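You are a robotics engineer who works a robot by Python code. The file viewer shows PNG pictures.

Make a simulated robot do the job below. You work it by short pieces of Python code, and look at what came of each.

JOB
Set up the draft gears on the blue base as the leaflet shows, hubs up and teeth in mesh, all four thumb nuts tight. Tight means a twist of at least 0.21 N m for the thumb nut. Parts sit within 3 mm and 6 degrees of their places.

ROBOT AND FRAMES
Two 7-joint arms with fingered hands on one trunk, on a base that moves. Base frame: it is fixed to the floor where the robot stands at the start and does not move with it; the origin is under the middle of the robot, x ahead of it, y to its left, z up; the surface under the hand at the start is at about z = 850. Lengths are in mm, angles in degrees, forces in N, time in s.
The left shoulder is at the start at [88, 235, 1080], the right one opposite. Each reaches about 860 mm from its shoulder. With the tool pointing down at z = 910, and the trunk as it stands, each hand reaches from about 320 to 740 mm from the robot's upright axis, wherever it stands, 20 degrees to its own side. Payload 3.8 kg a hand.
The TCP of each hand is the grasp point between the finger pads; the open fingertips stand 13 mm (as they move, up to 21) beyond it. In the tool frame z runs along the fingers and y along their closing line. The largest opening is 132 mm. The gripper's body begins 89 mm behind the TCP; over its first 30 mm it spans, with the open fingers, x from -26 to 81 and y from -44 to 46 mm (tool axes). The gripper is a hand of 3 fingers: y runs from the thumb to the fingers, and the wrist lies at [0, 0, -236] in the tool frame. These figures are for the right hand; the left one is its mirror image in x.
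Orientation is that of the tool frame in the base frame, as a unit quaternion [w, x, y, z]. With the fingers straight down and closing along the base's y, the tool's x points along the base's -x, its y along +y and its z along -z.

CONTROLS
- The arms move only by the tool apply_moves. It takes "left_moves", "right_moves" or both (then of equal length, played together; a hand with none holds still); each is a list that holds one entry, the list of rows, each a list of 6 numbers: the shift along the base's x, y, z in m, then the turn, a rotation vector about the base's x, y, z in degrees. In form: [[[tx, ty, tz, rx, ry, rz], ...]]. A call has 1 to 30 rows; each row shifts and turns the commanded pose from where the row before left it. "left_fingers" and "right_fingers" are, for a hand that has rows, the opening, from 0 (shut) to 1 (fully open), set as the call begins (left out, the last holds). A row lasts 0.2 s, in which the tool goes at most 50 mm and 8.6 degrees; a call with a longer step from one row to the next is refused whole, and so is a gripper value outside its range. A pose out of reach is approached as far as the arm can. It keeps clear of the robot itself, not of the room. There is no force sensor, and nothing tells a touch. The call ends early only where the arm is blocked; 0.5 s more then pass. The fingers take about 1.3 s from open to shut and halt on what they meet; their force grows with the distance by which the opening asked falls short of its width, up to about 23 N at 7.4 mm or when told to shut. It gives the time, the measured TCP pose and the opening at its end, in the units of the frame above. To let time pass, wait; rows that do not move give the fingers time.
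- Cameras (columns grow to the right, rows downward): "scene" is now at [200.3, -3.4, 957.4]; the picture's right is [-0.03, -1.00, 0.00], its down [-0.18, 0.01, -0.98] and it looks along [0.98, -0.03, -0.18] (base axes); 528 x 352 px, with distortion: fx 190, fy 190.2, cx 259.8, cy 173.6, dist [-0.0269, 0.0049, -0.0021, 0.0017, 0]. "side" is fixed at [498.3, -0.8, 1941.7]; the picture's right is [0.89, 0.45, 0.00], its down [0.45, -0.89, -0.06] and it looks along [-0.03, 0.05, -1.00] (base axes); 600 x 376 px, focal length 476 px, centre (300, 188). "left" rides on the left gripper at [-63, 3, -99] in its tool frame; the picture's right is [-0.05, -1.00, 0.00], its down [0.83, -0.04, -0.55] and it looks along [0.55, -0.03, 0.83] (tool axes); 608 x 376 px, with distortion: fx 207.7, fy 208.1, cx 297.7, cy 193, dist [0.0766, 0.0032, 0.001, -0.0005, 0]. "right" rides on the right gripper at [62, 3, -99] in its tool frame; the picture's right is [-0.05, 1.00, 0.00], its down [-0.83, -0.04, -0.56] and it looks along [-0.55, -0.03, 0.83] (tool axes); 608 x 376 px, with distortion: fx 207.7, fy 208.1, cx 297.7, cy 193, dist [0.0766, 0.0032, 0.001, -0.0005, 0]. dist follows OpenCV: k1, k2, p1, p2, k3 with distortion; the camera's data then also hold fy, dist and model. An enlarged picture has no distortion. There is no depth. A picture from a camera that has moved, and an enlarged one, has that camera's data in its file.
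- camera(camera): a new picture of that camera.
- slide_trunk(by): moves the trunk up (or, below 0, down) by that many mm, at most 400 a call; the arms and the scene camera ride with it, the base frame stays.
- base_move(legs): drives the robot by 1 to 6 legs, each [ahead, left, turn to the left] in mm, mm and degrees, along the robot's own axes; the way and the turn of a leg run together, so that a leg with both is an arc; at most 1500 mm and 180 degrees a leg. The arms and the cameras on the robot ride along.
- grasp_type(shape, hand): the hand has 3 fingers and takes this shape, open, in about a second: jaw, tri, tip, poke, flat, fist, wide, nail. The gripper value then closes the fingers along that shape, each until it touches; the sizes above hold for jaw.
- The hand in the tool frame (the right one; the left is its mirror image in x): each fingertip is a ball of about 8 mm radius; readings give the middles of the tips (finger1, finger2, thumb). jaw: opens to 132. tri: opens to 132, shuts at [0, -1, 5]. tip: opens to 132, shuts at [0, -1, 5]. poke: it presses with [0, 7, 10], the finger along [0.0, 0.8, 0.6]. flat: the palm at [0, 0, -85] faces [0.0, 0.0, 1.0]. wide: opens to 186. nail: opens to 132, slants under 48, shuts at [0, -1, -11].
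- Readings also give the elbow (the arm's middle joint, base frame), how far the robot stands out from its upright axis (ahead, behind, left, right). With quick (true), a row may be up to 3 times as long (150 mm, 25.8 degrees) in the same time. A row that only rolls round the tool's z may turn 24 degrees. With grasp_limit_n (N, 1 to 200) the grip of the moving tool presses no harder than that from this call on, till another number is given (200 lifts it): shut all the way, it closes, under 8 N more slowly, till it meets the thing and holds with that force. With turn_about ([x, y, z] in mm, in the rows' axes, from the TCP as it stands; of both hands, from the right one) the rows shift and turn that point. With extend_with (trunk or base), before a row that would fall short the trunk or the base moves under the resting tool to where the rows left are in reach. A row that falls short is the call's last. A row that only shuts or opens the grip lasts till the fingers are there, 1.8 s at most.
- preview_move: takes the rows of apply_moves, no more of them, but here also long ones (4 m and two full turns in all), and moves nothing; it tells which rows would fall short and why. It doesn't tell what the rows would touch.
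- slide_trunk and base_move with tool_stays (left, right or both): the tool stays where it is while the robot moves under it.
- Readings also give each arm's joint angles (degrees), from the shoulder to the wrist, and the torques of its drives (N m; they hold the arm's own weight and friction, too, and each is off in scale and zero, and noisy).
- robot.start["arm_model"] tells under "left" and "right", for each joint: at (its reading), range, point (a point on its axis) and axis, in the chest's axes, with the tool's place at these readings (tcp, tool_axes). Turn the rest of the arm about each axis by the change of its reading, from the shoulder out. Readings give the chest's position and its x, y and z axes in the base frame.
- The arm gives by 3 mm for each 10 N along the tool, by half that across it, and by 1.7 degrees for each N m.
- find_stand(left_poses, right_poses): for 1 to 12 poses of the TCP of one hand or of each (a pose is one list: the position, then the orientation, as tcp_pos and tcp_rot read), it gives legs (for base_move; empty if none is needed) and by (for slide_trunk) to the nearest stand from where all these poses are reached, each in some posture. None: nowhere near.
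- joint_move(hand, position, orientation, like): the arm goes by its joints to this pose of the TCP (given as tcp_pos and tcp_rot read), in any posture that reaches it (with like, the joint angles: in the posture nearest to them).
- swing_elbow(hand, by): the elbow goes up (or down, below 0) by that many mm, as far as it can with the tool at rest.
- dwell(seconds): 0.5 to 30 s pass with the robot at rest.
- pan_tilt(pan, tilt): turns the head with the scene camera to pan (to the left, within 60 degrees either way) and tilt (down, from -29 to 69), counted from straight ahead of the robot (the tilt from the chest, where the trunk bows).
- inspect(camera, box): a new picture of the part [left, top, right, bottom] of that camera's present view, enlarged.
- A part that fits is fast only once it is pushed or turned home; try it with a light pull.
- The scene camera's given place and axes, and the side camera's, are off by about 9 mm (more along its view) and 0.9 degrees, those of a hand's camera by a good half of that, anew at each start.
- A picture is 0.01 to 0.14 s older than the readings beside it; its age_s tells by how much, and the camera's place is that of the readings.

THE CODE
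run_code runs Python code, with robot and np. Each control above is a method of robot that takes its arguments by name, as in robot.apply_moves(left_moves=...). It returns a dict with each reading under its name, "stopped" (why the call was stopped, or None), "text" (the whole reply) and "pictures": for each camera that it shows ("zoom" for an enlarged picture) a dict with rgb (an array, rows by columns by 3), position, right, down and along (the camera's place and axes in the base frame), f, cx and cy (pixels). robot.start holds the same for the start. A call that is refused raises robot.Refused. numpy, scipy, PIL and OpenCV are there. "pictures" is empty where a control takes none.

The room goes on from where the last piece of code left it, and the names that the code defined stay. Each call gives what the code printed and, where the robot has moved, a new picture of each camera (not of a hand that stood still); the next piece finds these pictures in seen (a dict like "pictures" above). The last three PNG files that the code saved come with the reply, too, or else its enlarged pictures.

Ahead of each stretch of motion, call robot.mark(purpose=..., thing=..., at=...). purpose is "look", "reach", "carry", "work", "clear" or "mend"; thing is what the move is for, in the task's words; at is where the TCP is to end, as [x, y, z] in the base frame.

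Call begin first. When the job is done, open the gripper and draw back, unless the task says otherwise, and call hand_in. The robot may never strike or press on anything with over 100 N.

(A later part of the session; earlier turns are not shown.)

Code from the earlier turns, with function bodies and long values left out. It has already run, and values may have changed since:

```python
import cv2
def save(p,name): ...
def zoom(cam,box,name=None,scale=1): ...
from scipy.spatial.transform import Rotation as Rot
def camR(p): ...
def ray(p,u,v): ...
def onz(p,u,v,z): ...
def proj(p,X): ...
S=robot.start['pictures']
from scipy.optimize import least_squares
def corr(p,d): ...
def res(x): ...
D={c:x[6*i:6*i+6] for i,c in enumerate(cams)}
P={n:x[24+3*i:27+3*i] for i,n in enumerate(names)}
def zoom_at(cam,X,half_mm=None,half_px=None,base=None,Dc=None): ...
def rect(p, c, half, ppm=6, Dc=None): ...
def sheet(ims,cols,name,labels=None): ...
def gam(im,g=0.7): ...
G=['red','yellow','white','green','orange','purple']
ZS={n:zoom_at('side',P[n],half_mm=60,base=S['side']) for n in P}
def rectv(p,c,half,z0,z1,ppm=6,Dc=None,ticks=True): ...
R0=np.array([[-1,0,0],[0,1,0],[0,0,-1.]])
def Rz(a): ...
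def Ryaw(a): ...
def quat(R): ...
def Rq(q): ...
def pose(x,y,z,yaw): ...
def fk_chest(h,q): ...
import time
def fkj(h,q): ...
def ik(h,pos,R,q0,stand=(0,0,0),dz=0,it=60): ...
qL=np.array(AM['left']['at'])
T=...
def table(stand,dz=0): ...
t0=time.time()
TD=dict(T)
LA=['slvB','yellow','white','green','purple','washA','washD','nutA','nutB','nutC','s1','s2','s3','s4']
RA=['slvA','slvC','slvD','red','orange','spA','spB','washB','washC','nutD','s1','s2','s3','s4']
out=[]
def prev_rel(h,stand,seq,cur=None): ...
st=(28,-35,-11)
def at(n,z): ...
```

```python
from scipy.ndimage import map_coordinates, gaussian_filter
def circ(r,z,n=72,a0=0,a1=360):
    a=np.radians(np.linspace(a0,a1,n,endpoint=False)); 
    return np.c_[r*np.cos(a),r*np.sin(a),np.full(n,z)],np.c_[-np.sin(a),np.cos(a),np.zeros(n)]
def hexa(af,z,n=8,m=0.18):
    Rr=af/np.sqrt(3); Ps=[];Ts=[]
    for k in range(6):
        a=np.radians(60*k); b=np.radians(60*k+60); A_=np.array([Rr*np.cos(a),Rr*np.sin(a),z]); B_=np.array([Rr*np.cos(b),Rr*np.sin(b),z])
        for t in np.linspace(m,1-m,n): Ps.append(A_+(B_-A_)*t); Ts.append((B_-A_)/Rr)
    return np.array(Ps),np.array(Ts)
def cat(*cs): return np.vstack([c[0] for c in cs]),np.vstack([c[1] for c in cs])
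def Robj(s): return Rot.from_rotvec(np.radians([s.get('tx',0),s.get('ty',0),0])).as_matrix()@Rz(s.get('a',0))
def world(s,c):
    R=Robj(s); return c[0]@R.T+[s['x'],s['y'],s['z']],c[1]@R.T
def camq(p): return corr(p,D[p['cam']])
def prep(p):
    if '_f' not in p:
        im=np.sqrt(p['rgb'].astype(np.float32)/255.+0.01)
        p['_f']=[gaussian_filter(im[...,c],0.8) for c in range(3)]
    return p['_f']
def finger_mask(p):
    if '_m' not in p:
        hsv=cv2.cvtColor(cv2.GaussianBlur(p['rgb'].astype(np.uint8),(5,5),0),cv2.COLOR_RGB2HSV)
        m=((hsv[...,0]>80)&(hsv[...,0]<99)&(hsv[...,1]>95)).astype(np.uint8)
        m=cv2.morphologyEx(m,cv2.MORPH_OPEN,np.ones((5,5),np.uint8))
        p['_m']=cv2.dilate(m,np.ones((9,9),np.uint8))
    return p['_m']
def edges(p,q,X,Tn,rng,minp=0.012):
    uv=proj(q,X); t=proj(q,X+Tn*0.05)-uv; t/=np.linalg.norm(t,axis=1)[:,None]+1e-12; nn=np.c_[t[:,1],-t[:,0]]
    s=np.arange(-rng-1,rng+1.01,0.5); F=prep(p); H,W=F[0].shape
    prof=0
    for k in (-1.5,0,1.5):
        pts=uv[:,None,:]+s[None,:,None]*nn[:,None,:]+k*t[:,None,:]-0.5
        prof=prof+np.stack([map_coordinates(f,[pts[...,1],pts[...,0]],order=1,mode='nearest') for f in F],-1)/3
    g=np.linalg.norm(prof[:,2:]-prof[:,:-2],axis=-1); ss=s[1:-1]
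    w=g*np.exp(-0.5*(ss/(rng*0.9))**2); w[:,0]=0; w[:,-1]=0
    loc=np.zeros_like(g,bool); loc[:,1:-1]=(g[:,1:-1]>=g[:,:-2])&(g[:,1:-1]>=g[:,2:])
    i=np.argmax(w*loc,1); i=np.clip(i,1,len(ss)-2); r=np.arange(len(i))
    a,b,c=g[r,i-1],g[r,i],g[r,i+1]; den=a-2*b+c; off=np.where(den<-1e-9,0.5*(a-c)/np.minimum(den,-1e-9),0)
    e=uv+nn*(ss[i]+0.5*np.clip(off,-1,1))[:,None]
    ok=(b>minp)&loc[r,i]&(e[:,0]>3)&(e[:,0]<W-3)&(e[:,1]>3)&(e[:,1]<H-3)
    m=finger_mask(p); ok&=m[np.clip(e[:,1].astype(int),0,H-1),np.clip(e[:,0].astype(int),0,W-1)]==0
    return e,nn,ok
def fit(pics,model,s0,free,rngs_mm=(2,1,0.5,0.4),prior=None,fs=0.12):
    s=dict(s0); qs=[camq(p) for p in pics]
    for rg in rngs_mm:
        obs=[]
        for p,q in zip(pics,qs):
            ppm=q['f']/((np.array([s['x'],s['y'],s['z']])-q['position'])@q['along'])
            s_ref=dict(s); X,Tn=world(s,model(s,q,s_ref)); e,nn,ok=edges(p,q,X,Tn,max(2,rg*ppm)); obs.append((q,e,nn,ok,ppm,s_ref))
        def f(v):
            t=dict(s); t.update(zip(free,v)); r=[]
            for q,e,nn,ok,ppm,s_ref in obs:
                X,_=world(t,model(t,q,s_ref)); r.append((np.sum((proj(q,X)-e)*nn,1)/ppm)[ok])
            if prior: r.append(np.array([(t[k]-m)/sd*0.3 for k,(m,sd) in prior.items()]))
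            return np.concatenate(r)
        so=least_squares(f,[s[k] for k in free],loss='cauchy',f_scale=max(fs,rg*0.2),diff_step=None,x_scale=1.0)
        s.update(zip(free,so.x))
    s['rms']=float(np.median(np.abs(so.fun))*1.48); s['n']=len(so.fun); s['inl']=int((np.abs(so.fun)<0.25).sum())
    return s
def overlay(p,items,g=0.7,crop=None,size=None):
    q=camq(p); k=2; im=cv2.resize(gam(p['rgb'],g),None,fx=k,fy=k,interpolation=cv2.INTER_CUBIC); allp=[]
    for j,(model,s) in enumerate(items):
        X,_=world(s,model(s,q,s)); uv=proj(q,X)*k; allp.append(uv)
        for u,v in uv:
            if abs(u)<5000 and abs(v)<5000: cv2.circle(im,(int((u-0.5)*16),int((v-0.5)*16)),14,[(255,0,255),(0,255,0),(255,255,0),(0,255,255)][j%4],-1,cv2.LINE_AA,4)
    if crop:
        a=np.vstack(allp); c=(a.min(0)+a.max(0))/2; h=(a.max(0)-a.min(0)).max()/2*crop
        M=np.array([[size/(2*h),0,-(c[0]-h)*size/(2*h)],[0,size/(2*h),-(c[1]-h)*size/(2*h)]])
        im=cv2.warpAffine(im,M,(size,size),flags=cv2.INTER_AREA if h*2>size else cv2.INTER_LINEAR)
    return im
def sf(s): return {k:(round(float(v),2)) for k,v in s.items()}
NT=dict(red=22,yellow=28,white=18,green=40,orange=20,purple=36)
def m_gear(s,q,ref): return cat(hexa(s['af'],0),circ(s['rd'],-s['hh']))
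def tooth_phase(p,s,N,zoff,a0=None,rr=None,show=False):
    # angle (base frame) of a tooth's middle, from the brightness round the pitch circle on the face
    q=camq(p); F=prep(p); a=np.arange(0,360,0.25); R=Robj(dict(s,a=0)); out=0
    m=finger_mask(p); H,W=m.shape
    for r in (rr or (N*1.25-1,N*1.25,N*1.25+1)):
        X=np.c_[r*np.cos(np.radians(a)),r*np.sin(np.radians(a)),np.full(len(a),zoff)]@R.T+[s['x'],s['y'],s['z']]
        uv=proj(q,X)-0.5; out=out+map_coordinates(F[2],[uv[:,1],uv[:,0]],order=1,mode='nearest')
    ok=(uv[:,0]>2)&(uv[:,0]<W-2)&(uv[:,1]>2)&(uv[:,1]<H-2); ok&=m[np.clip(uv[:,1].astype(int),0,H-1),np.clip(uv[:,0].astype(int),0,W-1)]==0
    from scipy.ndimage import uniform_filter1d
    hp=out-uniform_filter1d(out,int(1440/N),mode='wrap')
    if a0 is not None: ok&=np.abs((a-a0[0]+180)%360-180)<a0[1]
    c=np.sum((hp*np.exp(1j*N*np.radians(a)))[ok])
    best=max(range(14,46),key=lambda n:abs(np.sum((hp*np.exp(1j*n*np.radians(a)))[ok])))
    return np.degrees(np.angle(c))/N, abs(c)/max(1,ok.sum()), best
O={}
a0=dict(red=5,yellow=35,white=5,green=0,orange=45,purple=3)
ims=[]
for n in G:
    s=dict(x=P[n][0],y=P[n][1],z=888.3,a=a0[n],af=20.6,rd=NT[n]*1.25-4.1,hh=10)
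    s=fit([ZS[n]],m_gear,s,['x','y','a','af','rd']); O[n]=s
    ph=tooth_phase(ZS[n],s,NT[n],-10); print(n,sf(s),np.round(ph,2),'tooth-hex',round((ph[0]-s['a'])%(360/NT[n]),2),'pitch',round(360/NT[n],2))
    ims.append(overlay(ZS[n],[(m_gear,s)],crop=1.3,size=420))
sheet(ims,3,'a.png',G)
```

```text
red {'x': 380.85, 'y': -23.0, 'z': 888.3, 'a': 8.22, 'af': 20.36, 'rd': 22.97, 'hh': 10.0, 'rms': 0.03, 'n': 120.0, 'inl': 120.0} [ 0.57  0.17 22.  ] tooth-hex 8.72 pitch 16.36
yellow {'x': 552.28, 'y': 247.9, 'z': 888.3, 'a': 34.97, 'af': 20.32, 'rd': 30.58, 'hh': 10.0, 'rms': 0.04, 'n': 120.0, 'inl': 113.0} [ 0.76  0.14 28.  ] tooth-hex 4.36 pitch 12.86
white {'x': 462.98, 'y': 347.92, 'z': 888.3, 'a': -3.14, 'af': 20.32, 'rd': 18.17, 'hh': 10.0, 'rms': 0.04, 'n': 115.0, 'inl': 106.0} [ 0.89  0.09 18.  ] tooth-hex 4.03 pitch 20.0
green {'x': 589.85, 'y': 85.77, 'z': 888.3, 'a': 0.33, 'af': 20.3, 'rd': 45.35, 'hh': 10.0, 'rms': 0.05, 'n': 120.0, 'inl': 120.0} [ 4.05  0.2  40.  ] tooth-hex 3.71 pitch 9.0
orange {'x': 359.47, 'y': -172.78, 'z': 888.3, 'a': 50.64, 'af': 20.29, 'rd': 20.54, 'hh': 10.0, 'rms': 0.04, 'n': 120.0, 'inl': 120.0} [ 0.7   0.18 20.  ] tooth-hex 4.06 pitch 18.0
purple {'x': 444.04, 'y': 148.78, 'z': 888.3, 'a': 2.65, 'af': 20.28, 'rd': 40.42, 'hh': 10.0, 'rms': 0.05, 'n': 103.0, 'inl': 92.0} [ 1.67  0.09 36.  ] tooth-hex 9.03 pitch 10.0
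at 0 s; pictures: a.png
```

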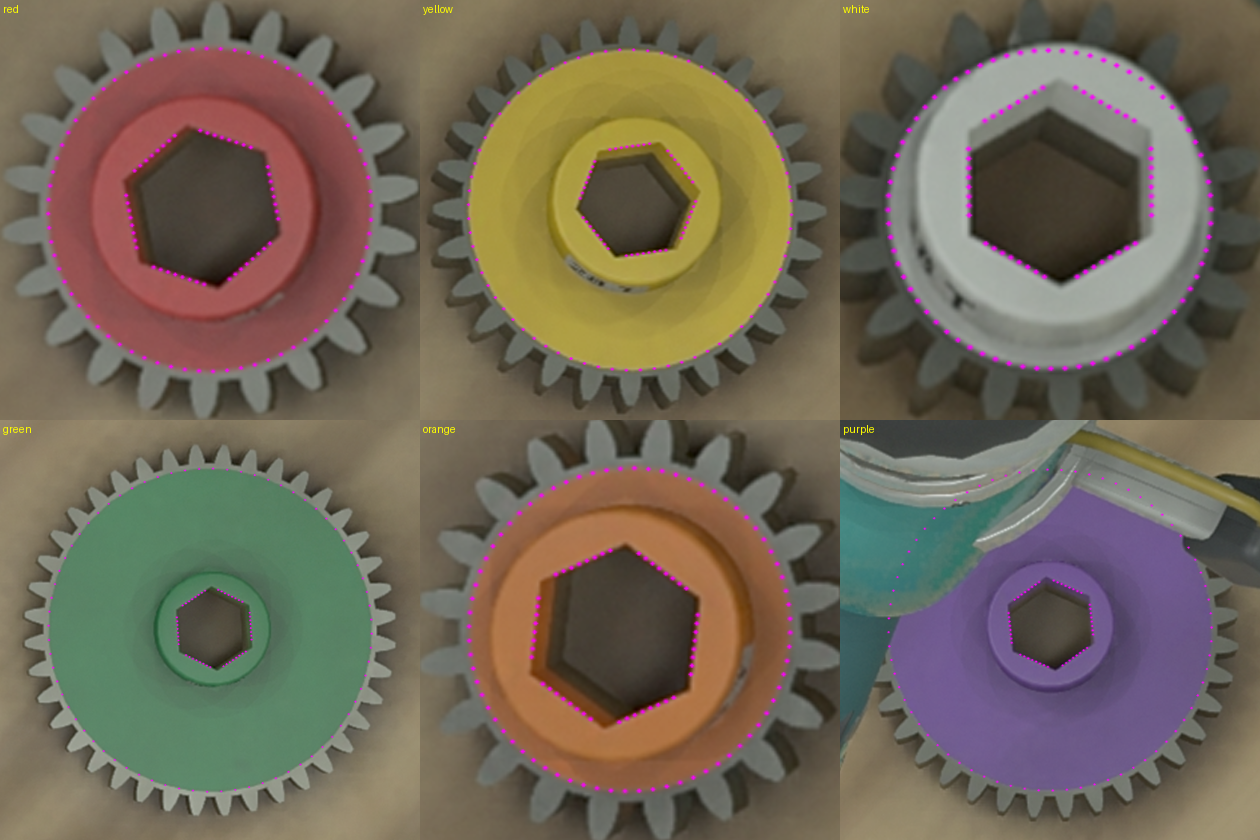

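```python
def viewdir(s,q):
    d=Robj(s).T@(q['position']-np.array([s['x'],s['y'],s['z']])); return d
def vline(r,ang,z0,z1,n=14):
    a=np.radians(ang); z=np.linspace(z0,z1,n); return np.c_[np.full(n,r*np.cos(a)),np.full(n,r*np.sin(a)),z],np.tile([0,0,1.],(n,1))
def sil(s,q,r,z0,z1,n=14):
    d=viewdir(s,q); L=np.hypot(d[0],d[1]); b=np.degrees(np.arctan2(d[1],d[0])); h=np.degrees(np.arccos(min(0.999,r/L)))
    return cat(vline(r,b+h,z0,z1,n),vline(r,b-h,z0,z1,n))
def arc(s,q,r,z,c,w,n=30):
    d=viewdir(s,q); b=np.degrees(np.arctan2(d[1],d[0]))+c; return circ(r,z,n,b-w,b+w)
SL=dict(rb=7.1,at=17.6,af=20.0,rf=16.0,hf=45.0)
def m_slvtop(s,q,ref): return cat(circ(s['rb'],0,48),hexa(s['at'],0,6,0.25))
def m_slv(s,q,ref):
    d=viewdir(ref,q); b=np.degrees(np.arctan2(d[1],d[0])); L=np.hypot(d[0],d[1])
    cs=[circ(s['rb'],0,48),hexa(s['at'],0,6,0.25)]
    if L>25:
        Rr=s['af']/np.sqrt(3); V=[np.array([11.55*np.cos(np.radians(60*k)),11.55*np.sin(np.radians(60*k))]) for k in range(6)]
        ang=[np.cross(np.r_[-d[:2],0],np.r_[v-d[:2],0])[2]/np.dot(-d[:2],v-d[:2]) for v in V]
        for k in (np.argmax(ang),np.argmin(ang)): cs.append(vline(Rr,60*k,-s['hf']+3,-4,20))
        cs.append(circ(s['rf'],-s['hf'],30,b-110,b+110))
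    return cat(*cs)
def m_ring(s,q,ref): return cat(circ(s['ri'],0,40),circ(s['ro'],0,60))
ims=[];lab=[]
for n,a in dict(slvA=35,slvB=-3,slvC=37,slvD=-5).items():
    s=dict(x=P[n][0],y=P[n][1],z=916,a=a,**SL); s=fit([ZS[n]],m_slvtop,s,['x','y'],(1.5,1)); s=fit([ZS[n]],m_slvtop,s,['x','y','a','rb','at'],(0.8,0.5,0.4)); O[n]=s; print(n,sf(s))
    ims.append(overlay(ZS[n],[(m_slv,s)],crop=1.3,size=320)); lab.append(n)
for n in ['washA','washB','washC','spA','spB']:
    s=dict(x=P[n][0],y=P[n][1],z=P[n][2],**(dict(ri=4.9,ro=14.5) if n[0]=='w' else dict(ri=12.7,ro=16.4)))
    s=fit([ZS[n]],m_ring,s,['x','y'],(1.5,1)); s=fit([ZS[n]],m_ring,s,['x','y','ri','ro'],(0.6,0.4)); O[n]=s; print(n,sf(s))
    ims.append(overlay(ZS[n],[(m_ring,s)],crop=1.3,size=320)); lab.append(n)
for n in ['nutA','nutB','nutC','nutD']:
    s=dict(x=P[n][0],y=P[n][1],z=P[n][2],ri=4.1,ro=14.7)
    s=fit([ZS[n]],m_ring,s,['x','y'],(1.5,1)); s=fit([ZS[n]],m_ring,s,['x','y','ri','ro'],(0.6,0.4)); O[n]=s; print(n,sf(s))
    ims.append(overlay(ZS[n],[(m_ring,s)],crop=1.3,size=320)); lab.append(n)
sheet(ims[:12],4,'a.png',lab[:12])
SS=['s1','s2','s3','s4']
ZR={n:zoom_at('right',P[n]-[0,0,25],half_px=32,base=S['right']) for n in SS}
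ZC={n:zoom_at('scene',P[n]-[0,0,30],half_px=30,base=S['scene']) for n in SS}
def m_stud(s,q,ref):
    d=viewdir(ref,q); b=np.degrees(np.arctan2(d[1],d[0])); L=np.hypot(d[0],d[1]); h=np.degrees(np.arccos(min(0.99,7/L)))
    return cat(vline(s['r'],b+h,-62,-20,20),vline(s['r'],b-h,-62,-20,20),circ(s['r'],-66,16,b-70,b+70),circ(3,0,16),circ(s['r'],-17.5,12,b-70,b+70))
sheet([overlay(Zx[n],[(m_stud,dict(x=P[n][0],y=P[n][1],z=P[n][2],r=6.9))],crop=1.4,size=320) for Zx in (ZS,ZR,ZC) for n in SS],4,'b.png')
```

```text
slvA {'x': 471.6, 'y': -16.58, 'z': 916.0, 'a': 37.17, 'rb': 6.91, 'at': 17.74, 'af': 20.0, 'rf': 16.0, 'hf': 45.0, 'rms': 0.05, 'n': 84.0, 'inl': 84.0}
slvB {'x': 697.46, 'y': 55.66, 'z': 916.0, 'a': -4.46, 'rb': 7.31, 'at': 17.48, 'af': 20.0, 'rf': 16.0, 'hf': 45.0, 'rms': 0.23, 'n': 57.0, 'inl': 40.0}
slvC {'x': 437.53, 'y': -141.35, 'z': 916.0, 'a': 37.28, 'rb': 6.94, 'at': 17.67, 'af': 20.0, 'rf': 16.0, 'hf': 45.0, 'rms': 0.04, 'n': 84.0, 'inl': 84.0}
slvD {'x': 347.87, 'y': -238.4, 'z': 916.0, 'a': -6.28, 'rb': 7.0, 'at': 17.67, 'af': 20.0, 'rf': 16.0, 'hf': 45.0, 'rms': 0.03, 'n': 84.0, 'inl': 84.0}
washA {'x': 648.0, 'y': 274.23, 'z': 870.34, 'ri': 4.98, 'ro': 14.38, 'rms': 0.1, 'n': 100.0, 'inl': 79.0}
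washB {'x': 385.99, 'y': 65.43, 'z': 870.36, 'ri': 5.06, 'ro': 14.34, 'rms': 0.03, 'n': 100.0, 'inl': 98.0}
washC {'x': 449.72, 'y': -194.1, 'z': 870.43, 'ri': 5.04, 'ro': 14.37, 'rms': 0.03, 'n': 100.0, 'inl': 100.0}
spA {'x': 508.19, 'y': -80.78, 'z': 888.17, 'ri': 12.78, 'ro': 16.43, 'rms': 0.03, 'n': 100.0, 'inl': 100.0}
spB {'x': 440.71, 'y': -249.38, 'z': 888.2, 'ri': 12.81, 'ro': 16.39, 'rms': 0.06, 'n': 100.0, 'inl': 100.0}
nutA {'x': 474.99, 'y': 265.07, 'z': 883.82, 'ri': 4.3, 'ro': 14.79, 'rms': 0.14, 'n': 100.0, 'inl': 80.0}
nutB {'x': 625.99, 'y': 190.5, 'z': 883.73, 'ri': 4.27, 'ro': 14.87, 'rms': 0.15, 'n': 99.0, 'inl': 66.0}
nutC {'x': 713.21, 'y': 124.85, 'z': 883.71, 'ri': 4.29, 'ro': 14.86, 'rms': 0.14, 'n': 100.0, 'inl': 72.0}
nutD {'x': 442.11, 'y': -69.91, 'z': 883.7, 'ri': 4.23, 'ro': 14.95, 'rms': 0.15, 'n': 100.0, 'inl': 72.0}
at 0 s; pictures: a.png, b.png
```

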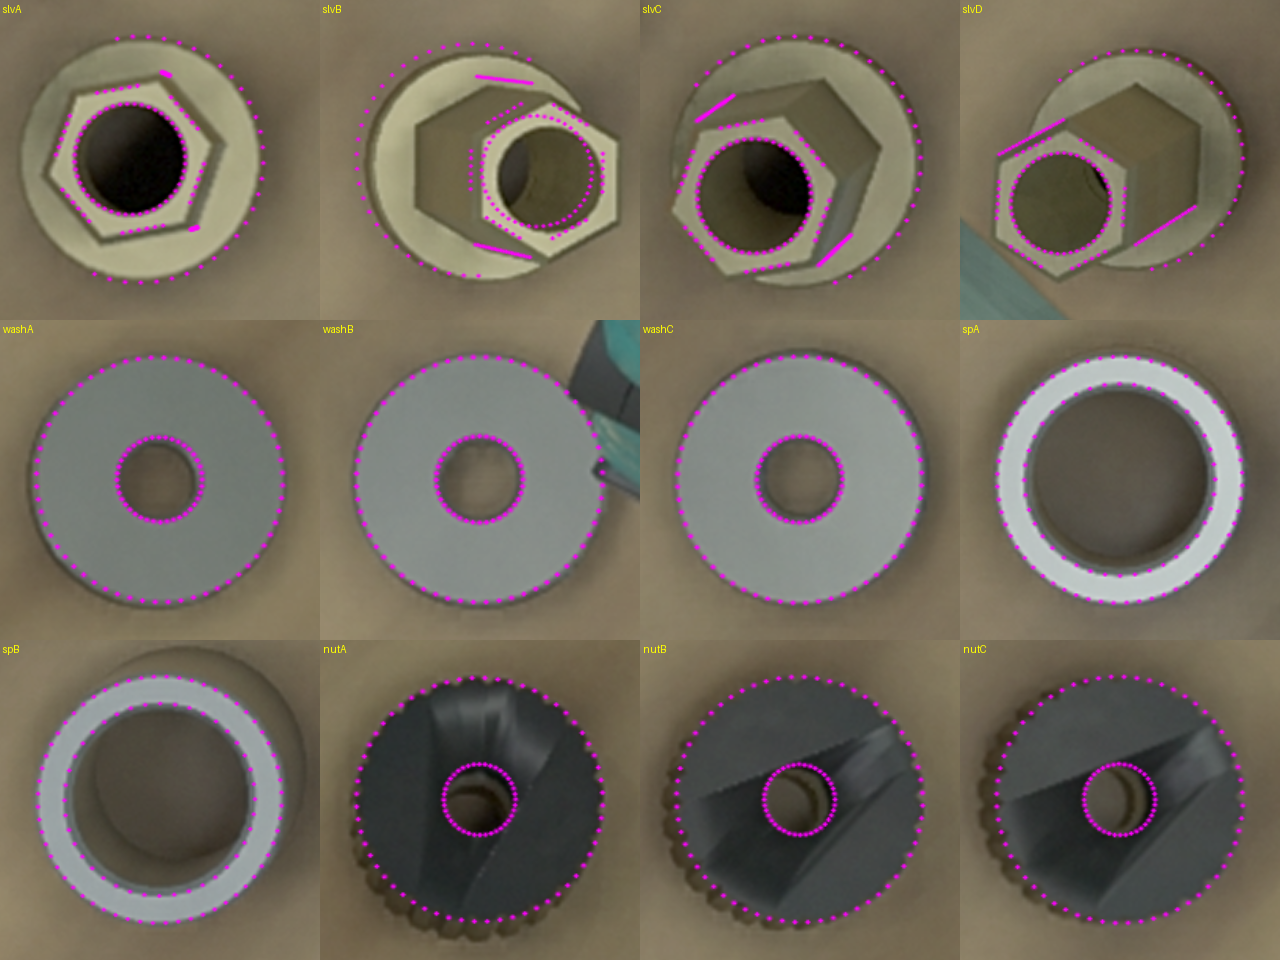

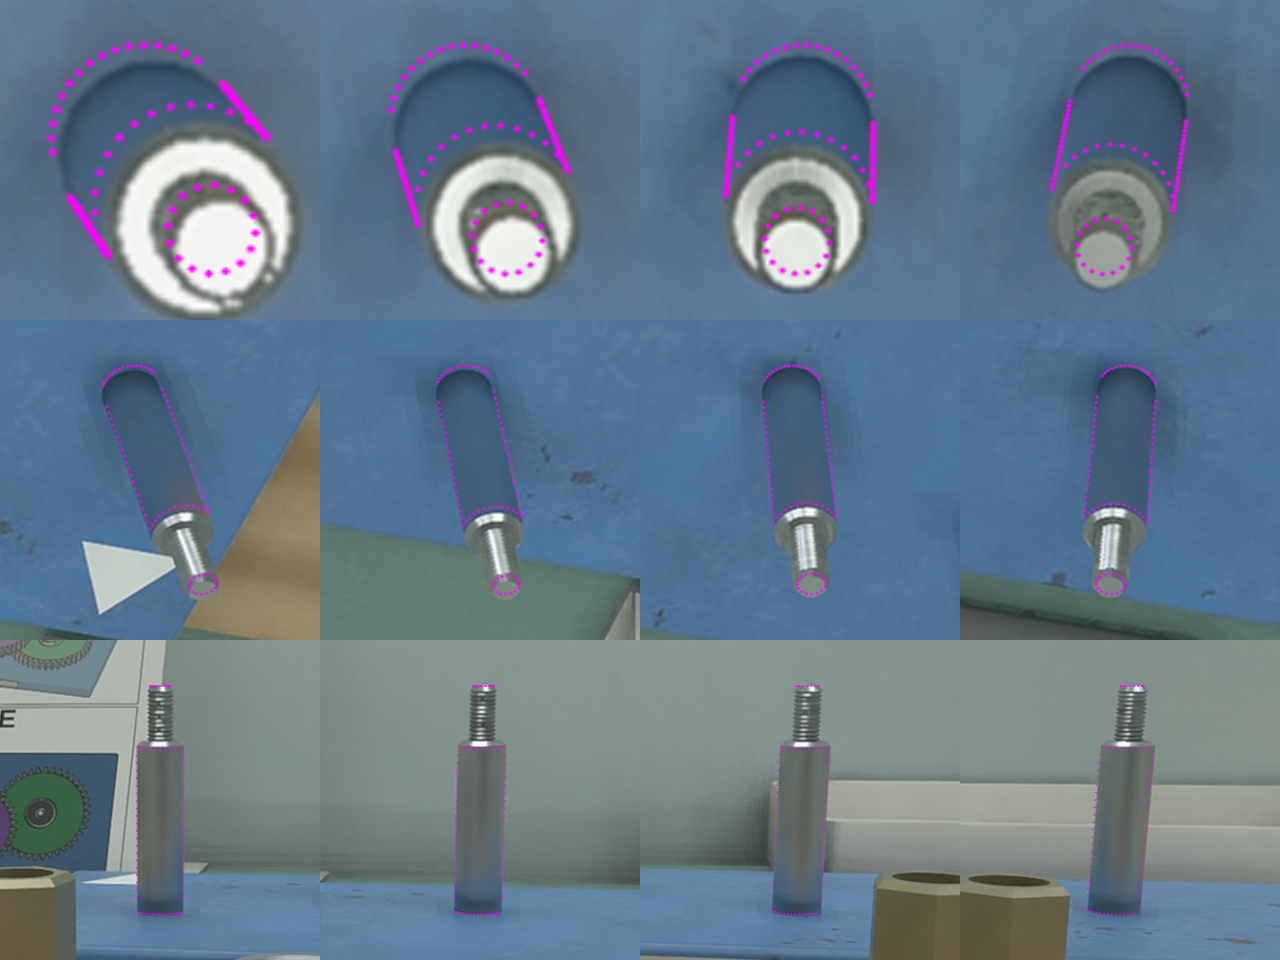

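```python
SL.update(rb=7.0,at=17.75,rf=15.7)
s=dict(O['slvB'],**SL); s['x']+=2; O['slvB']=fit([ZS['slvB']],m_slvtop,s,['x','y','a'],(1.2,0.8,0.5,0.4)); print(sf(O['slvB']))
for n in ['slvA','slvC','slvD']: O[n].update(SL)
for n in G: O[n].update(af=20.4,rd=NT[n]*1.25-4.38)
def m_tip(s,q,ref): return cat(circ(s['rt'],0,24),circ(s['rs'],-16,30))
for n in SS:
    s=dict(x=P[n][0]+0.8,y=P[n][1]-0.9,z=950.8,rt=2.6,rs=5.6); s=fit([ZS[n]],m_tip,s,['x','y'],(1,0.6)); s=fit([ZS[n]],m_tip,s,['x','y','rt','rs'],(0.5,0.4)); O[n]=s; print(n,sf(s))
O['washD']=dict(x=P['washD'][0],y=P['washD'][1],z=870.4,ri=5.05,ro=14.45)
O['black']=dict(x=P['black'][0],y=P['black'][1],z=888.3)
MOD={n:(m_gear if n in G else m_slvtop if n.startswith('slv') else m_tip if n in SS else m_ring) for n in O}
OBS=[]; EP=0
def slim(p): return {k:v for k,v in p.items() if k not in('rgb','_f','_m')}
def xyz(s): return np.array([s['x'],s['y'],s['z']])
def addobs(p,n,s,grp):
    OBS.append(dict(p=slim(p),n=n,uv=proj(camq(p),xyz(s))[0],grp=grp,ep=EP))
for n in O:
    if n not in('washD','black'): addobs(ZS[n],n,O[n],'side')
def look(cam,n,base,half=None,free=('x','y'),rngs=(2.5,1.2,0.6,0.4),s=None,model=None,prior=None):
    s=s or O[n]; half=half or (s['rd']+8 if 'rd' in s else 24)
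    p=zoom_at(cam,xyz(s),half_mm=half,base=base)
    return p,fit([p],model or MOD[n],s,list(free),rngs,prior=prior)
ims=[];lab=[]
for cam,lst in (('right',['slvA','slvB','slvC','slvD','red','orange','washB','washC','spA','spB','s1','s2','s3','s4']),('left',['purple','washB','washD','slvA','red','nutA'])):
    for n in lst:
        p,s=look(cam,n,S[cam]); print(cam,n,(xyz(s)-xyz(O[n])).round(2),round(s['rms'],2),s['inl'],s['n'])
        if s['rms']<0.2: addobs(p,n,s,cam+'0')
        ims.append(overlay(p,[(MOD[n],s)],crop=1.3,size=250)); lab.append(n)
sheet(ims,5,'a.png',lab)
robot.mark(purpose='reach',thing='sleeve',at=[698,56,905])
r=robot.base_move(legs=[[32,-32,-11]]); print(r['text']); EP=1
```

```text
{'x': 699.48, 'y': 55.44, 'z': 916.0, 'a': -4.34, 'rb': 7.0, 'at': 17.75, 'af': 20.0, 'rf': 15.7, 'hf': 45.0, 'rms': 0.03, 'n': 84.0, 'inl': 84.0}
s1 {'x': 608.22, 'y': -59.18, 'z': 950.8, 'rt': 3.02, 'rs': 5.91, 'rms': 0.06, 'n': 54.0, 'inl': 53.0}
s2 {'x': 621.07, 'y': -120.19, 'z': 950.8, 'rt': 3.01, 'rs': 5.86, 'rms': 0.04, 'n': 53.0, 'inl': 50.0}
s3 {'x': 574.4, 'y': -172.0, 'z': 950.8, 'rt': 3.01, 'rs': 5.86, 'rms': 0.03, 'n': 54.0, 'inl': 52.0}
s4 {'x': 571.78, 'y': -244.25, 'z': 950.8, 'rt': 2.96, 'rs': 5.78, 'rms': 0.02, 'n': 51.0, 'inl': 48.0}
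right slvA [0.74 1.19 0.  ] 0.09 76 84
right slvB [1.2  1.05 0.  ] 0.06 76 83
right slvC [0.47 1.31 0.  ] 0.07 84 84
right slvD [0.32 1.52 0.  ] 0.11 84 84
right red [0.73 1.11 0.  ] 0.09 117 120
right orange [0.49 1.38 0.  ] 0.09 119 120
right washB [0.75 0.98 0.  ] 0.1 69 85
right washC [0.33 1.11 0.  ] 0.03 100 100
right spA [0.65 1.06 0.  ] 0.12 88 97
right spB [0.35 1.26 0.  ] 0.06 98 100
right s1 [0.83 1.17 0.  ] 0.22 39 48
right s2 [0.93 1.09 0.  ] 0.17 46 50
right s3 [0.6  1.07 0.  ] 0.13 41 50
right s4 [0.52 1.05 0.  ] 0.1 38 44
left purple [-1.13 -0.4   0.  ] 0.35 65 120
left washB [-0.52 -0.06  0.  ] 0.09 100 100
left washD [0.13 0.21 0.  ] 0.27 54 78
left slvA [-0.78  0.4   0.  ] 0.16 84 84
left red [-0.17  0.55  0.  ] 0.08 70 86
left nutA [-1.54 -0.91  0.  ] 0.13 72 89
time_s: 1.5
left_tcp_pos: [462.7, 34.7, 987.6]
left_tcp_rot: [-0.001, 0.095, 0.995, -0.002]
left_width: 132.1
left_shape: jaw
left_fingertips: [[-11.5, 73.4, 5.3], [11.9, 74.1, 4.8], [0.1, -74.6, 3.8]]
left_joint angles: [108.6, 65.8, -48.7, 119.2, -72.5, 108.0, -7.9]
left_joint torques: [11.39, 2.44, 4.23, -1.26, 0.13, -0.09, 0.13]
left_elbow: [446.3, 314.4, 1125.3]
right_tcp_pos: [297.7, -292.1, 1190.6]
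right_tcp_rot: [-0.001, 0.095, 0.995, 0.0]
right_width: 131.9
right_shape: jaw
right_fingertips: [[11.8, 74.1, 4.6], [-12.0, 74.3, 5.5], [0.0, -74.6, 3.4]]
right_joint angles: [27.1, 146.7, 41.9, 100.8, -26.6, 102.5, 139.0]
right_joint torques: [3.63, 4.23, 2.71, -4.54, 0.04, -0.01, -0.02]
right_elbow: [66.1, -456.7, 1338.1]
trunk travel left (down, up): [-375.0, 107.0]
robot x, y, heading: [27.9, -33.9, -11.1]
stands out: [500.0, 280.0, 496.0, 486.0]
chest position: [69.6, -43.8, 1075.2]
chest axes: [[0.8765, -0.1693, -0.4506], [0.1899, 0.9818, 0.0005], [0.4423, -0.086, 0.8927]]
head pan, tilt: [-1.8, 10.3]
at 1 s; pictures: scene, right, left, side, a.png
```

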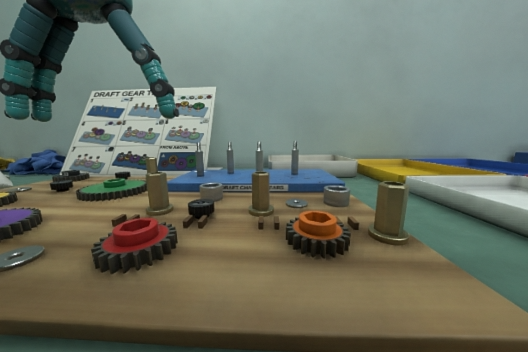

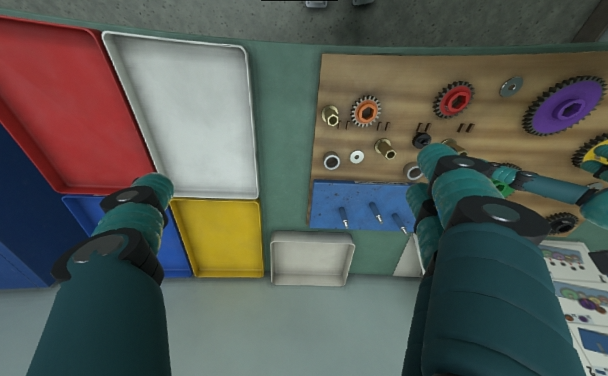

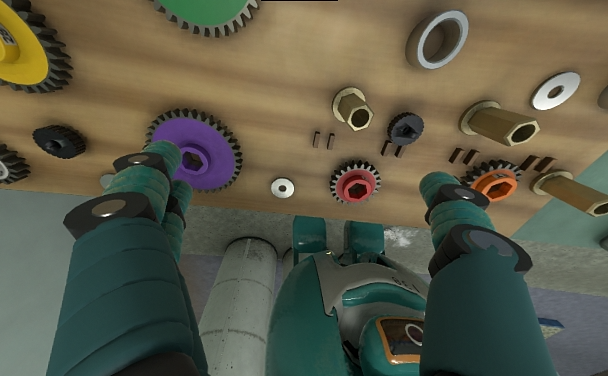

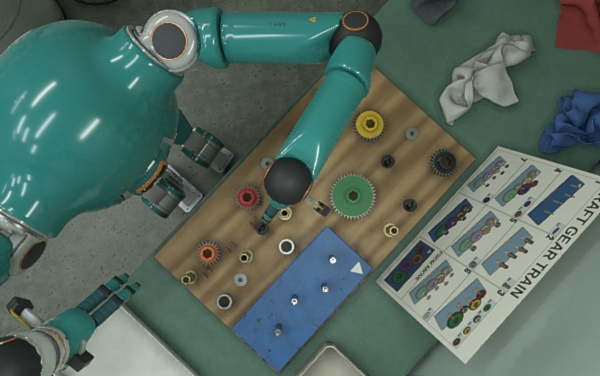

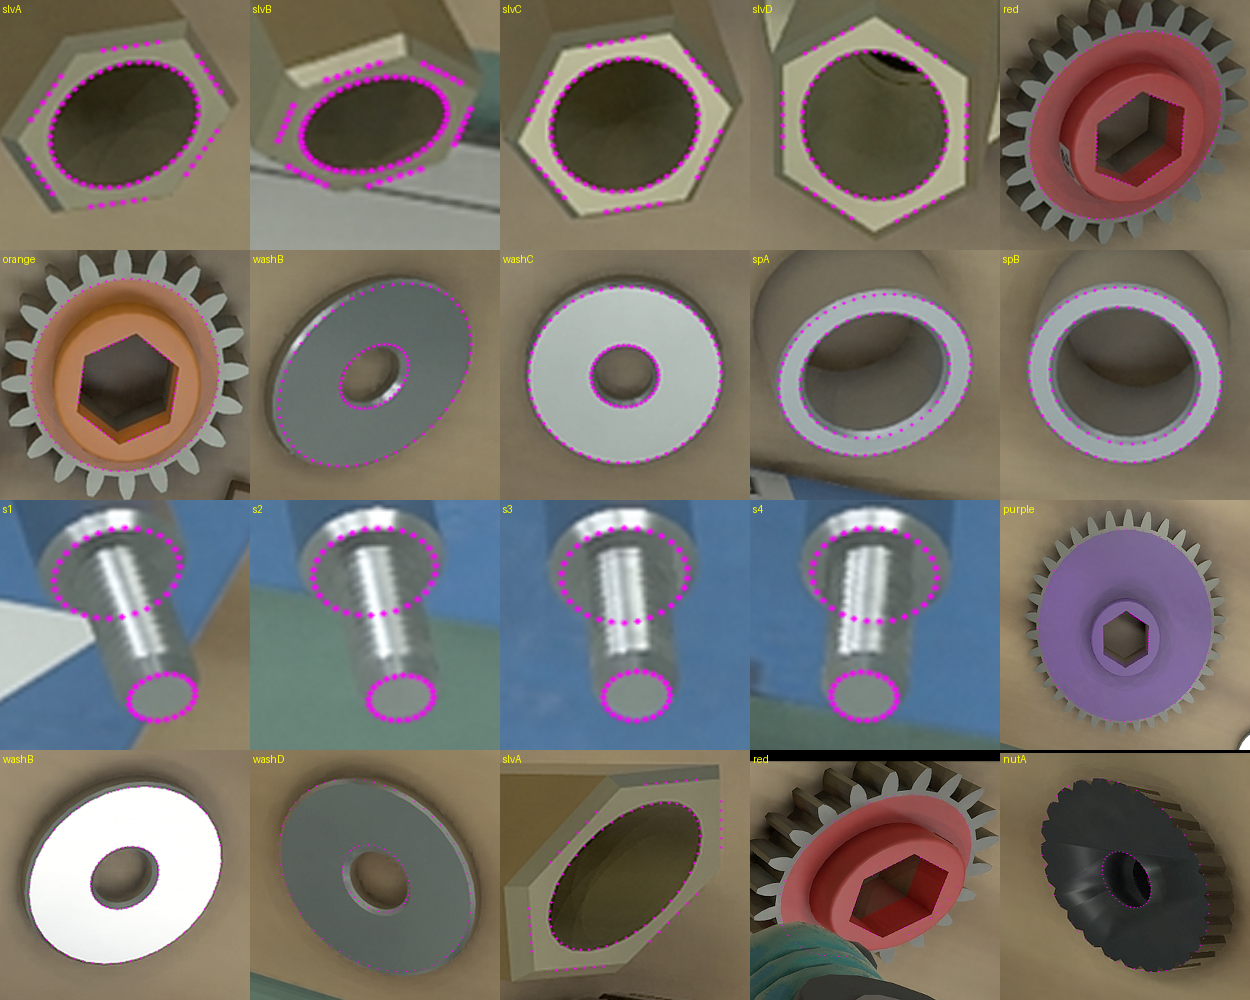

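```python
for n in SS: O[n].update(rt=3.0,rs=5.87,r=6.85)
for n in ['washA','washB','washC','washD']: O[n].update(ri=5.05,ro=14.45)
for n in ['nutA','nutB','nutC','nutD']: O[n].update(ri=4.27,ro=14.9)
def m_studside(s,q,ref):
    d=viewdir(ref,q); b=np.degrees(np.arctan2(d[1],d[0])); L=np.hypot(d[0],d[1]); h=np.degrees(np.arccos(min(0.99,7/L)))
    return cat(vline(s['r'],b+h,-40,-19,20),vline(s['r'],b-h,-40,-19,20),circ(3,0,14,b+180-50,b+180+50))
def p3(s,sd=3): return {k:(s[k],sd) for k in 'xyz'}
def collect(cam,lst,base,grp,show=None,thr=0.2,rngs=(2.5,1.2,0.6,0.4),quiet=False):
    ims=[];lab=[]; H,W=base['rgb'].shape[:2]; txt=[]
    for n in lst:
        u,v=proj(corr(base,D[cam]),xyz(O[n]))[0]
        if not(8<u<W-8 and 8<v<H-8): continue
        model=m_studside if(cam=='scene' and n in SS) else MOD[n]
        p,s=look(cam,n,base,model=model,free='xyz' if cam!='side' else 'xy',prior=p3(O[n]) if cam!='side' else None,rngs=rngs,half=(45 if n in SS and cam=='scene' else None))
        good=s['rms']<thr and s['inl']>0.55*s['n'] and s['n']>30
        txt.append(f"{n}{'' if good else '(x)'} {(xyz(s)-xyz(O[n])).round(1)} {s['rms']:.2f}")
        if good: addobs(p,n,s,grp)
        if show: ims.append(overlay(p,[(model,s)],crop=1.3,size=220)); lab.append(n)
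    if not quiet: print(cam,'; '.join(txt))
    if show: sheet(ims,6,show,lab)
CAMS=['side','scene','left','right']
ZGRP=(G,['slvA','slvB','slvC','slvD'],SS,['washA','washB','washC','washD'],['nutA','nutB','nutC','nutD'],['spA','spB'])
from scipy.sparse import lil_matrix
GN={}
def bundle(verbose=True):
    nm=sorted({o['n'] for o in OBS}); gr=sorted({o['grp'] for o in OBS if o['grp']!='side'})
    i0=24; i1=i0+3*len(nm); i2=i1+6*len(gr)
    x0=np.r_[np.concatenate([D[c] for c in CAMS]),np.concatenate([xyz(O[n]) for n in nm]),np.concatenate([GN.get(g,np.zeros(6)) for g in gr]),0,0,0]
    ci=np.array([CAMS.index(o['p']['cam']) for o in OBS]); ni=np.array([nm.index(o['n']) for o in OBS]); gi=np.array([gr.index(o['grp']) if o['grp'] in gr else -1 for o in OBS])
    Rc=np.array([camR(o['p']) for o in OBS]); pc=np.array([o['p']['position'] for o in OBS],float)
    xy=np.array([(o['uv']-[o['p']['cx'],o['p']['cy']])/o['p']['f'] for o in OBS]); e0=np.array([o['ep']==0 and o['grp']!='side' for o in OBS])
    zg=[[nm.index(n) for n in g if n in nm] for g in ZGRP]
    def f(x):
        d=x[:24].reshape(4,6)[ci]; X=x[i0:i1].reshape(-1,3); g=np.vstack([x[i1:i2].reshape(-1,6),np.zeros(6)])[gi]; b=x[i2:]
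        Xo=X[ni].copy(); Xo[e0]=Xo[e0]@Rz(b[2]).T+[b[0],b[1],0]
        Rn=Rot.from_rotvec(np.radians(g[:,3:])).as_matrix()@Rc
        pos=pc+g[:,:3]+np.einsum('nij,nj->ni',Rn,d[:,:3]); R=Rn@Rot.from_rotvec(np.radians(d[:,3:])).as_matrix()
        c=np.einsum('nij,ni->nj',R,Xo-pos); r=(c[:,:2]-xy*c[:,2:])/0.12
        pr=[r.ravel(),(x[:24].reshape(4,6)/np.array([[5]*3+[.5]*3]*2+[[3]*3+[.3]*3]*2)).ravel(),(x[i1:i2].reshape(-1,6)/([0.7]*3+[0.12]*3)).ravel(),b/[1.5,1.5,0.2]]
        for g_ in zg:
            if len(g_)>1: z=X[g_,2]; pr.append((z-z.mean())/0.08)
        if all(s in nm for s in SS):
            Q=X[[nm.index(s) for s in SS]]; pr.append((np.linalg.norm(np.diff(Q,axis=0),axis=1)-[62.5,70,72.5])/0.3)
        return np.concatenate(pr)
    so=least_squares(f,x0,loss='soft_l1',f_scale=2.0,max_nfev=40); x=so.x
    for i,c in enumerate(CAMS): D[c]=x[6*i:6*i+6]
    for i,n in enumerate(nm): O[n].update(zip('xyz',x[i0+3*i:i0+3*i+3]))
    for i,g in enumerate(gr): GN[g]=x[i1+6*i:i1+6*i+6]
    r=so.fun[:2*len(OBS)].reshape(-1,2)*0.12
    if verbose:
        print('rms mm',np.sqrt((r**2).mean()).round(3),'big',[(o['grp'],o['n'],e.round(2).tolist()) for o,e in zip(OBS,r) if np.abs(e).max()>0.35],'b',x[i2:].round(2))
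        for c in CAMS: print(c,D[c].round(2))
        print({g:GN[g].round(2).tolist() for g in gr[-8:]})
        print({n:xyz(O[n]).round(1).tolist() for n in nm})
B={c:robot.camera(camera=c)['pictures'][c] for c in CAMS}
collect('side',['washD','purple'],B['side'],'side')
collect('left',['slvA','slvC','red','washB','spA','washC','nutD','orange','purple','nutA','slvD'],B['left'],'L1',show='a.png')
collect('right',['slvC','slvD','red','orange','washB','washC','spB','purple','s2','s3','s4'],B['right'],'R1')
collect('scene',['slvA','slvC','slvD','red','orange','washB','washC','spA','spB','s1','s2','s3','s4'],B['scene'],'C1',show='b.png')
bundle()
```

```text
numpy/_core/fromnumeric.py:3860: RuntimeWarning: Mean of empty slice.
  return _methods._mean(a, axis=axis, dtype=dtype,
numpy/_core/_methods.py:144: RuntimeWarning: invalid value encountered in scalar divide
  ret = ret.dtype.type(ret / rcount)
side washD(x) [0.3 1.1 0. ] 0.08; purple(x) [0. 0. 0.] nan
left slvA [ 0.3  0.7 -1. ] 0.15; slvC [ 0.5  0.5 -2. ] 0.16; red [-0.5 -0.2 -3.2] 0.06; washB [-1.6  0.4 -4.5] 0.07; spA [ 0.1 -0.  -3.1] 0.09; washC [ 0.2 -1.4 -4.1] 0.06; nutD [ 0.2  0.3 -2.4] 0.07; orange [-0.7 -1.6 -0.1] 0.18; purple [-1.   0.6 -2.9] 0.09; nutA [-1.1 -0.4 -2.1] 0.06
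right slvC [ 1.3 -0.7 -0.1] 0.09; slvD [ 1.  -0.6  0.4] 0.09; red [ 2.  -0.3 -1.1] 0.08; orange [ 1.8 -0.2 -1.9] 0.06; washB [ 2.9  1.9 -3.8] 0.10; washC [ 2.2 -0.6 -2.3] 0.05; spB [ 1.1 -0.8 -0.2] 0.07; purple [ 2.7  0.4 -1.8] 0.10; s2 [ 6.1  0.9 -4.4] 0.08; s3 [ 5.1  0.1 -4.1] 0.05; s4(x) [-28.   -3.9  29.2] 0.32
scene slvA [ 0.6  0.4 -0.3] 0.05; slvC [ 1.8  0.1 -0.4] 0.05; slvD [ 0.3  0.7 -0.2] 0.04; red [ 1.2  0.6 -0.8] 0.10; orange [ 1.1  0.  -0.7] 0.09; washB [-8.9 -7.9  3.6] 0.19; washC(x) [-11.1   5.4   3.5] 0.26; spA [-0.2  0.7 -0.8] 0.18; spB [ 0.5  0.4 -0.2] 0.05; s1 [-5.4  0.1 -1.8] 0.03; s2 [ 0.8  0.4 -1.7] 0.04; s3 [-1.6  0.9 -1.8] 0.07; s4 [-2.   1.4 -1.7] 0.03
rms mm 0.234 big [('L1', 'slvC', [0.42, 0.04]), ('L1', 'orange', [-2.01, -1.62]), ('C1', 'slvC', [-0.04, 0.36]), ('C1', 'spB', [0.04, 0.37])] b [-0.87  0.43 -0.07]
side [ 0.3   1.37 -2.   -0.15  0.19  0.03]
scene [11.81  4.45 -1.44  0.46  0.44  0.7 ]
left [-1.6   3.   -1.17 -0.22 -0.18  0.3 ]
right [ 1.06  0.55  2.7   0.1   0.41 -0.25]
{'C1': [-0.07, -0.14, -0.07, 0.02, -0.03, -0.03], 'L1': [-0.37, -0.48, 0.74, 0.05, -0.03, -0.05], 'R1': [0.23, 0.82, -0.12, 0.0, -0.02, 0.08], 'left0': [0.17, 0.66, -0.57, -0.06, 0.06, -0.01], 'right0': [0.01, -0.79, 0.03, 0.02, 0.04, -0.02]}
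{'green': [590.5, 87.0, 887.1], 'nutA': [475.3, 266.5, 882.5], 'nutB': [626.6, 191.9, 882.5], 'nutC': [714.1, 126.3, 882.5], 'nutD': [442.9, -69.1, 882.5], 'orange': [360.1, -172.3, 887.2], 'purple': [444.4, 149.8, 887.1], 'red': [381.5, -22.3, 887.0], 's1': [609.1, -58.1, 949.5], 's2': [622.1, -119.2, 949.6], 's3': [575.4, -171.2, 949.5], 's4': [572.9, -243.6, 949.5], 'slvA': [472.2, -15.8, 915.2], 'slvB': [700.3, 56.7, 915.1], 'slvC': [438.2, -140.6, 915.1], 'slvD': [348.6, -237.9, 915.0], 'spA': [508.9, -79.9, 887.2], 'spB': [441.5, -248.8, 887.3], 'washA': [648.6, 275.9, 868.7], 'washB': [386.4, 66.4, 868.7], 'washC': [450.6, -193.6, 868.7], 'white': [463.2, 349.3, 887.1], 'yellow': [552.7, 249.3, 887.1]}
at 1 s; pictures: a.png, b.png
```

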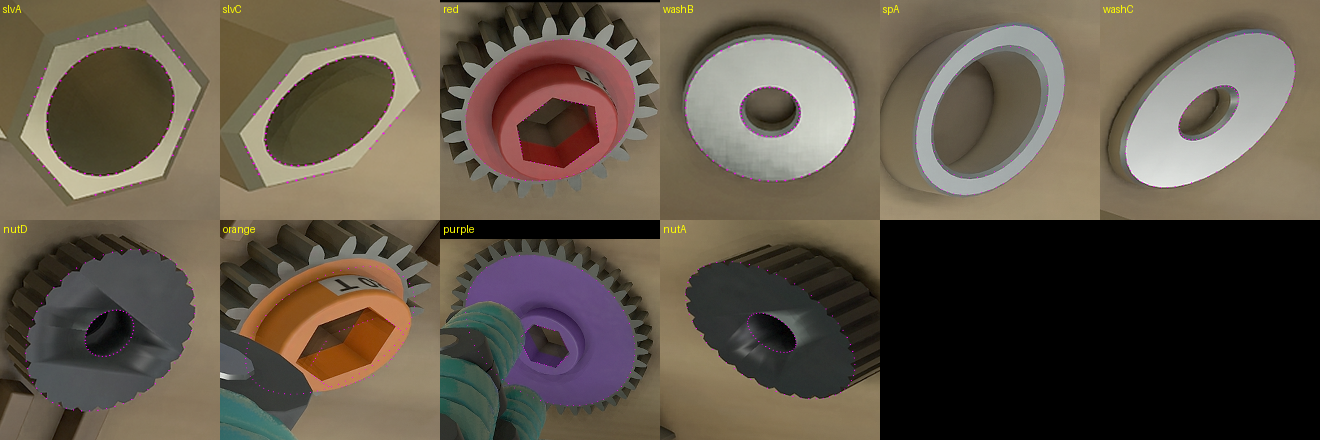

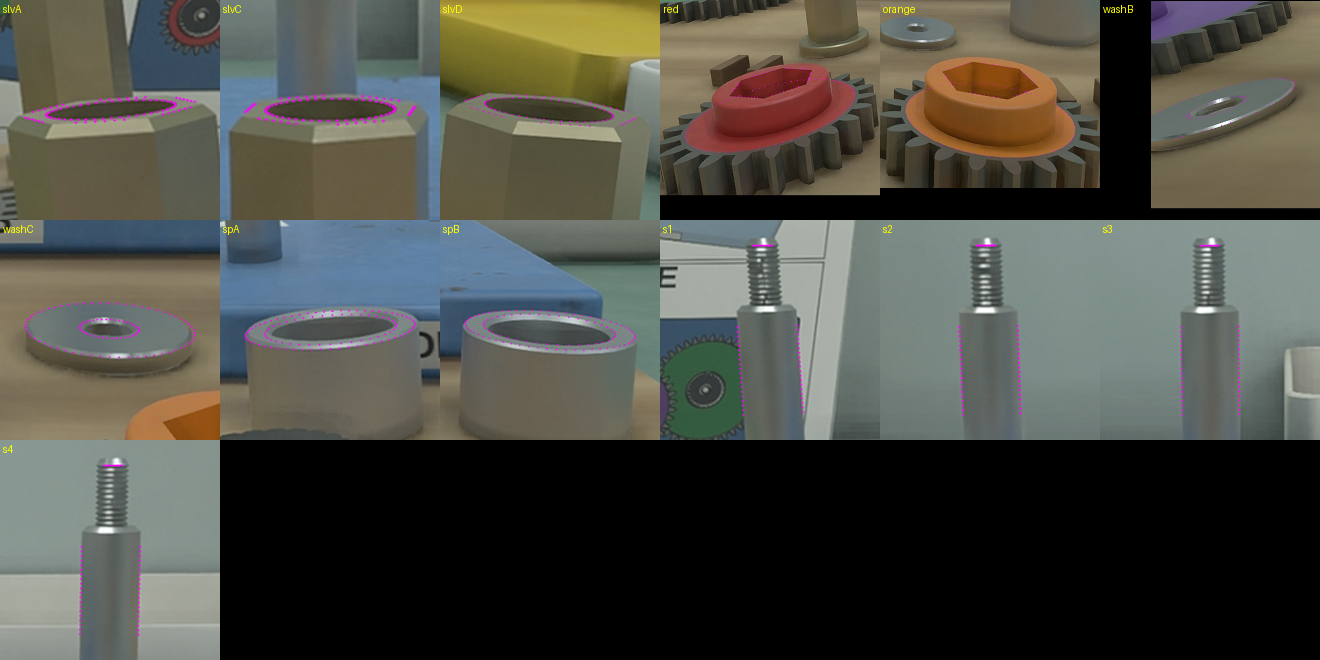

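```python
OBS=[o for o in OBS if not(o['grp']=='C1' and (o['n'] in SS or o['n']=='washB')) and not(o['grp']=='L1' and o['n']=='orange')]
bundle(False)
collect('scene',SS,B['scene'],'C1',show='b.png',rngs=(0.7,0.5,0.4))
bundle()
# ---- motion helper
CMD={'left':[np.array(r['left_tcp_pos'],float),-11.0],'right':None}
print({k:v for k,v in r.items() if k not in('text','pictures')}.keys())
def yaw_of(q):
    R=Rq(q)@R0.T; return np.degrees(np.arctan2(R[1,0],R[0,0]))
def tilt_of(q):
    z=Rq(q)[:,2]; return np.degrees(z[:2])
print(yaw_of(r['left_tcp_rot']),tilt_of(r['left_tcp_rot']))
print(Rot.from_matrix(Rq(robot.start['left_tcp_rot'])@R0.T).as_rotvec(degrees=True))
```

```text
scene s1 [-7.  -0.4  0.3] 0.04; s2 [-0.6  0.1  0.3] 0.02; s3 [-3.3  0.9  0.3] 0.06; s4 [-2.   0.9  0.5] 0.03
rms mm 0.054 big [('C1', 'spA', [0.28, -0.44])] b [-0.8   0.44 -0.06]
side [-0.93  1.02 -2.55 -0.17  0.24  0.02]
scene [12.25  4.12 -1.56  0.18  0.43  0.7 ]
left [-1.9   1.72 -1.19 -0.53 -0.1   0.34]
right [ 0.97  0.31  2.16  0.08  0.35 -0.28]
{'C1': [-0.08, -0.14, -0.07, 0.03, -0.02, -0.03], 'L1': [-0.09, -0.28, 0.69, -0.02, 0.05, -0.03], 'R1': [0.01, 0.58, -0.15, 0.01, -0.05, 0.08], 'left0': [-0.01, 0.4, -0.56, 0.01, 0.02, -0.01], 'right0': [0.18, -0.51, 0.06, -0.01, 0.06, -0.02]}
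{'green': [590.6, 86.8, 886.5], 'nutA': [475.1, 266.5, 881.6], 'nutB': [626.7, 191.9, 881.6], 'nutC': [714.3, 126.2, 881.6], 'nutD': [442.6, -69.5, 881.6], 'orange': [360.0, -172.7, 886.5], 'purple': [444.3, 149.8, 886.5], 'red': [381.3, -22.5, 886.5], 's1': [609.0, -58.4, 949.7], 's2': [622.0, -119.6, 949.7], 's3': [575.3, -171.6, 949.6], 's4': [572.7, -244.0, 949.7], 'slvA': [472.2, -15.9, 914.5], 'slvB': [700.5, 56.6, 914.5], 'slvC': [438.1, -141.0, 914.5], 'slvD': [348.4, -238.4, 914.5], 'spA': [508.9, -80.2, 886.4], 'spB': [441.5, -249.4, 886.5], 'washA': [648.7, 275.9, 868.5], 'washB': [386.2, 66.1, 868.5], 'washC': [450.5, -194.1, 868.5], 'white': [463.0, 349.4, 886.5], 'yellow': [552.7, 249.3, 886.5]}
dict_keys(['stopped', 'time_s', 'left_tcp_pos', 'left_tcp_rot', 'left_width', 'left_shape', 'left_fingertips', 'left_joint angles', 'left_joint torques', 'left_elbow', 'right_tcp_pos', 'right_tcp_rot', 'right_width', 'right_shape', 'right_fingertips', 'right_joint angles', 'right_joint torques', 'right_elbow', 'trunk travel left (down, up)', 'robot x, y, heading', 'stands out', 'chest position', 'chest axes', 'head pan, tilt'])
-10.908030475760528 [-0.13591944 -0.21735641]
[-0.11459152  0.          0.        ]
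at 1 s; pictures: b.png
```

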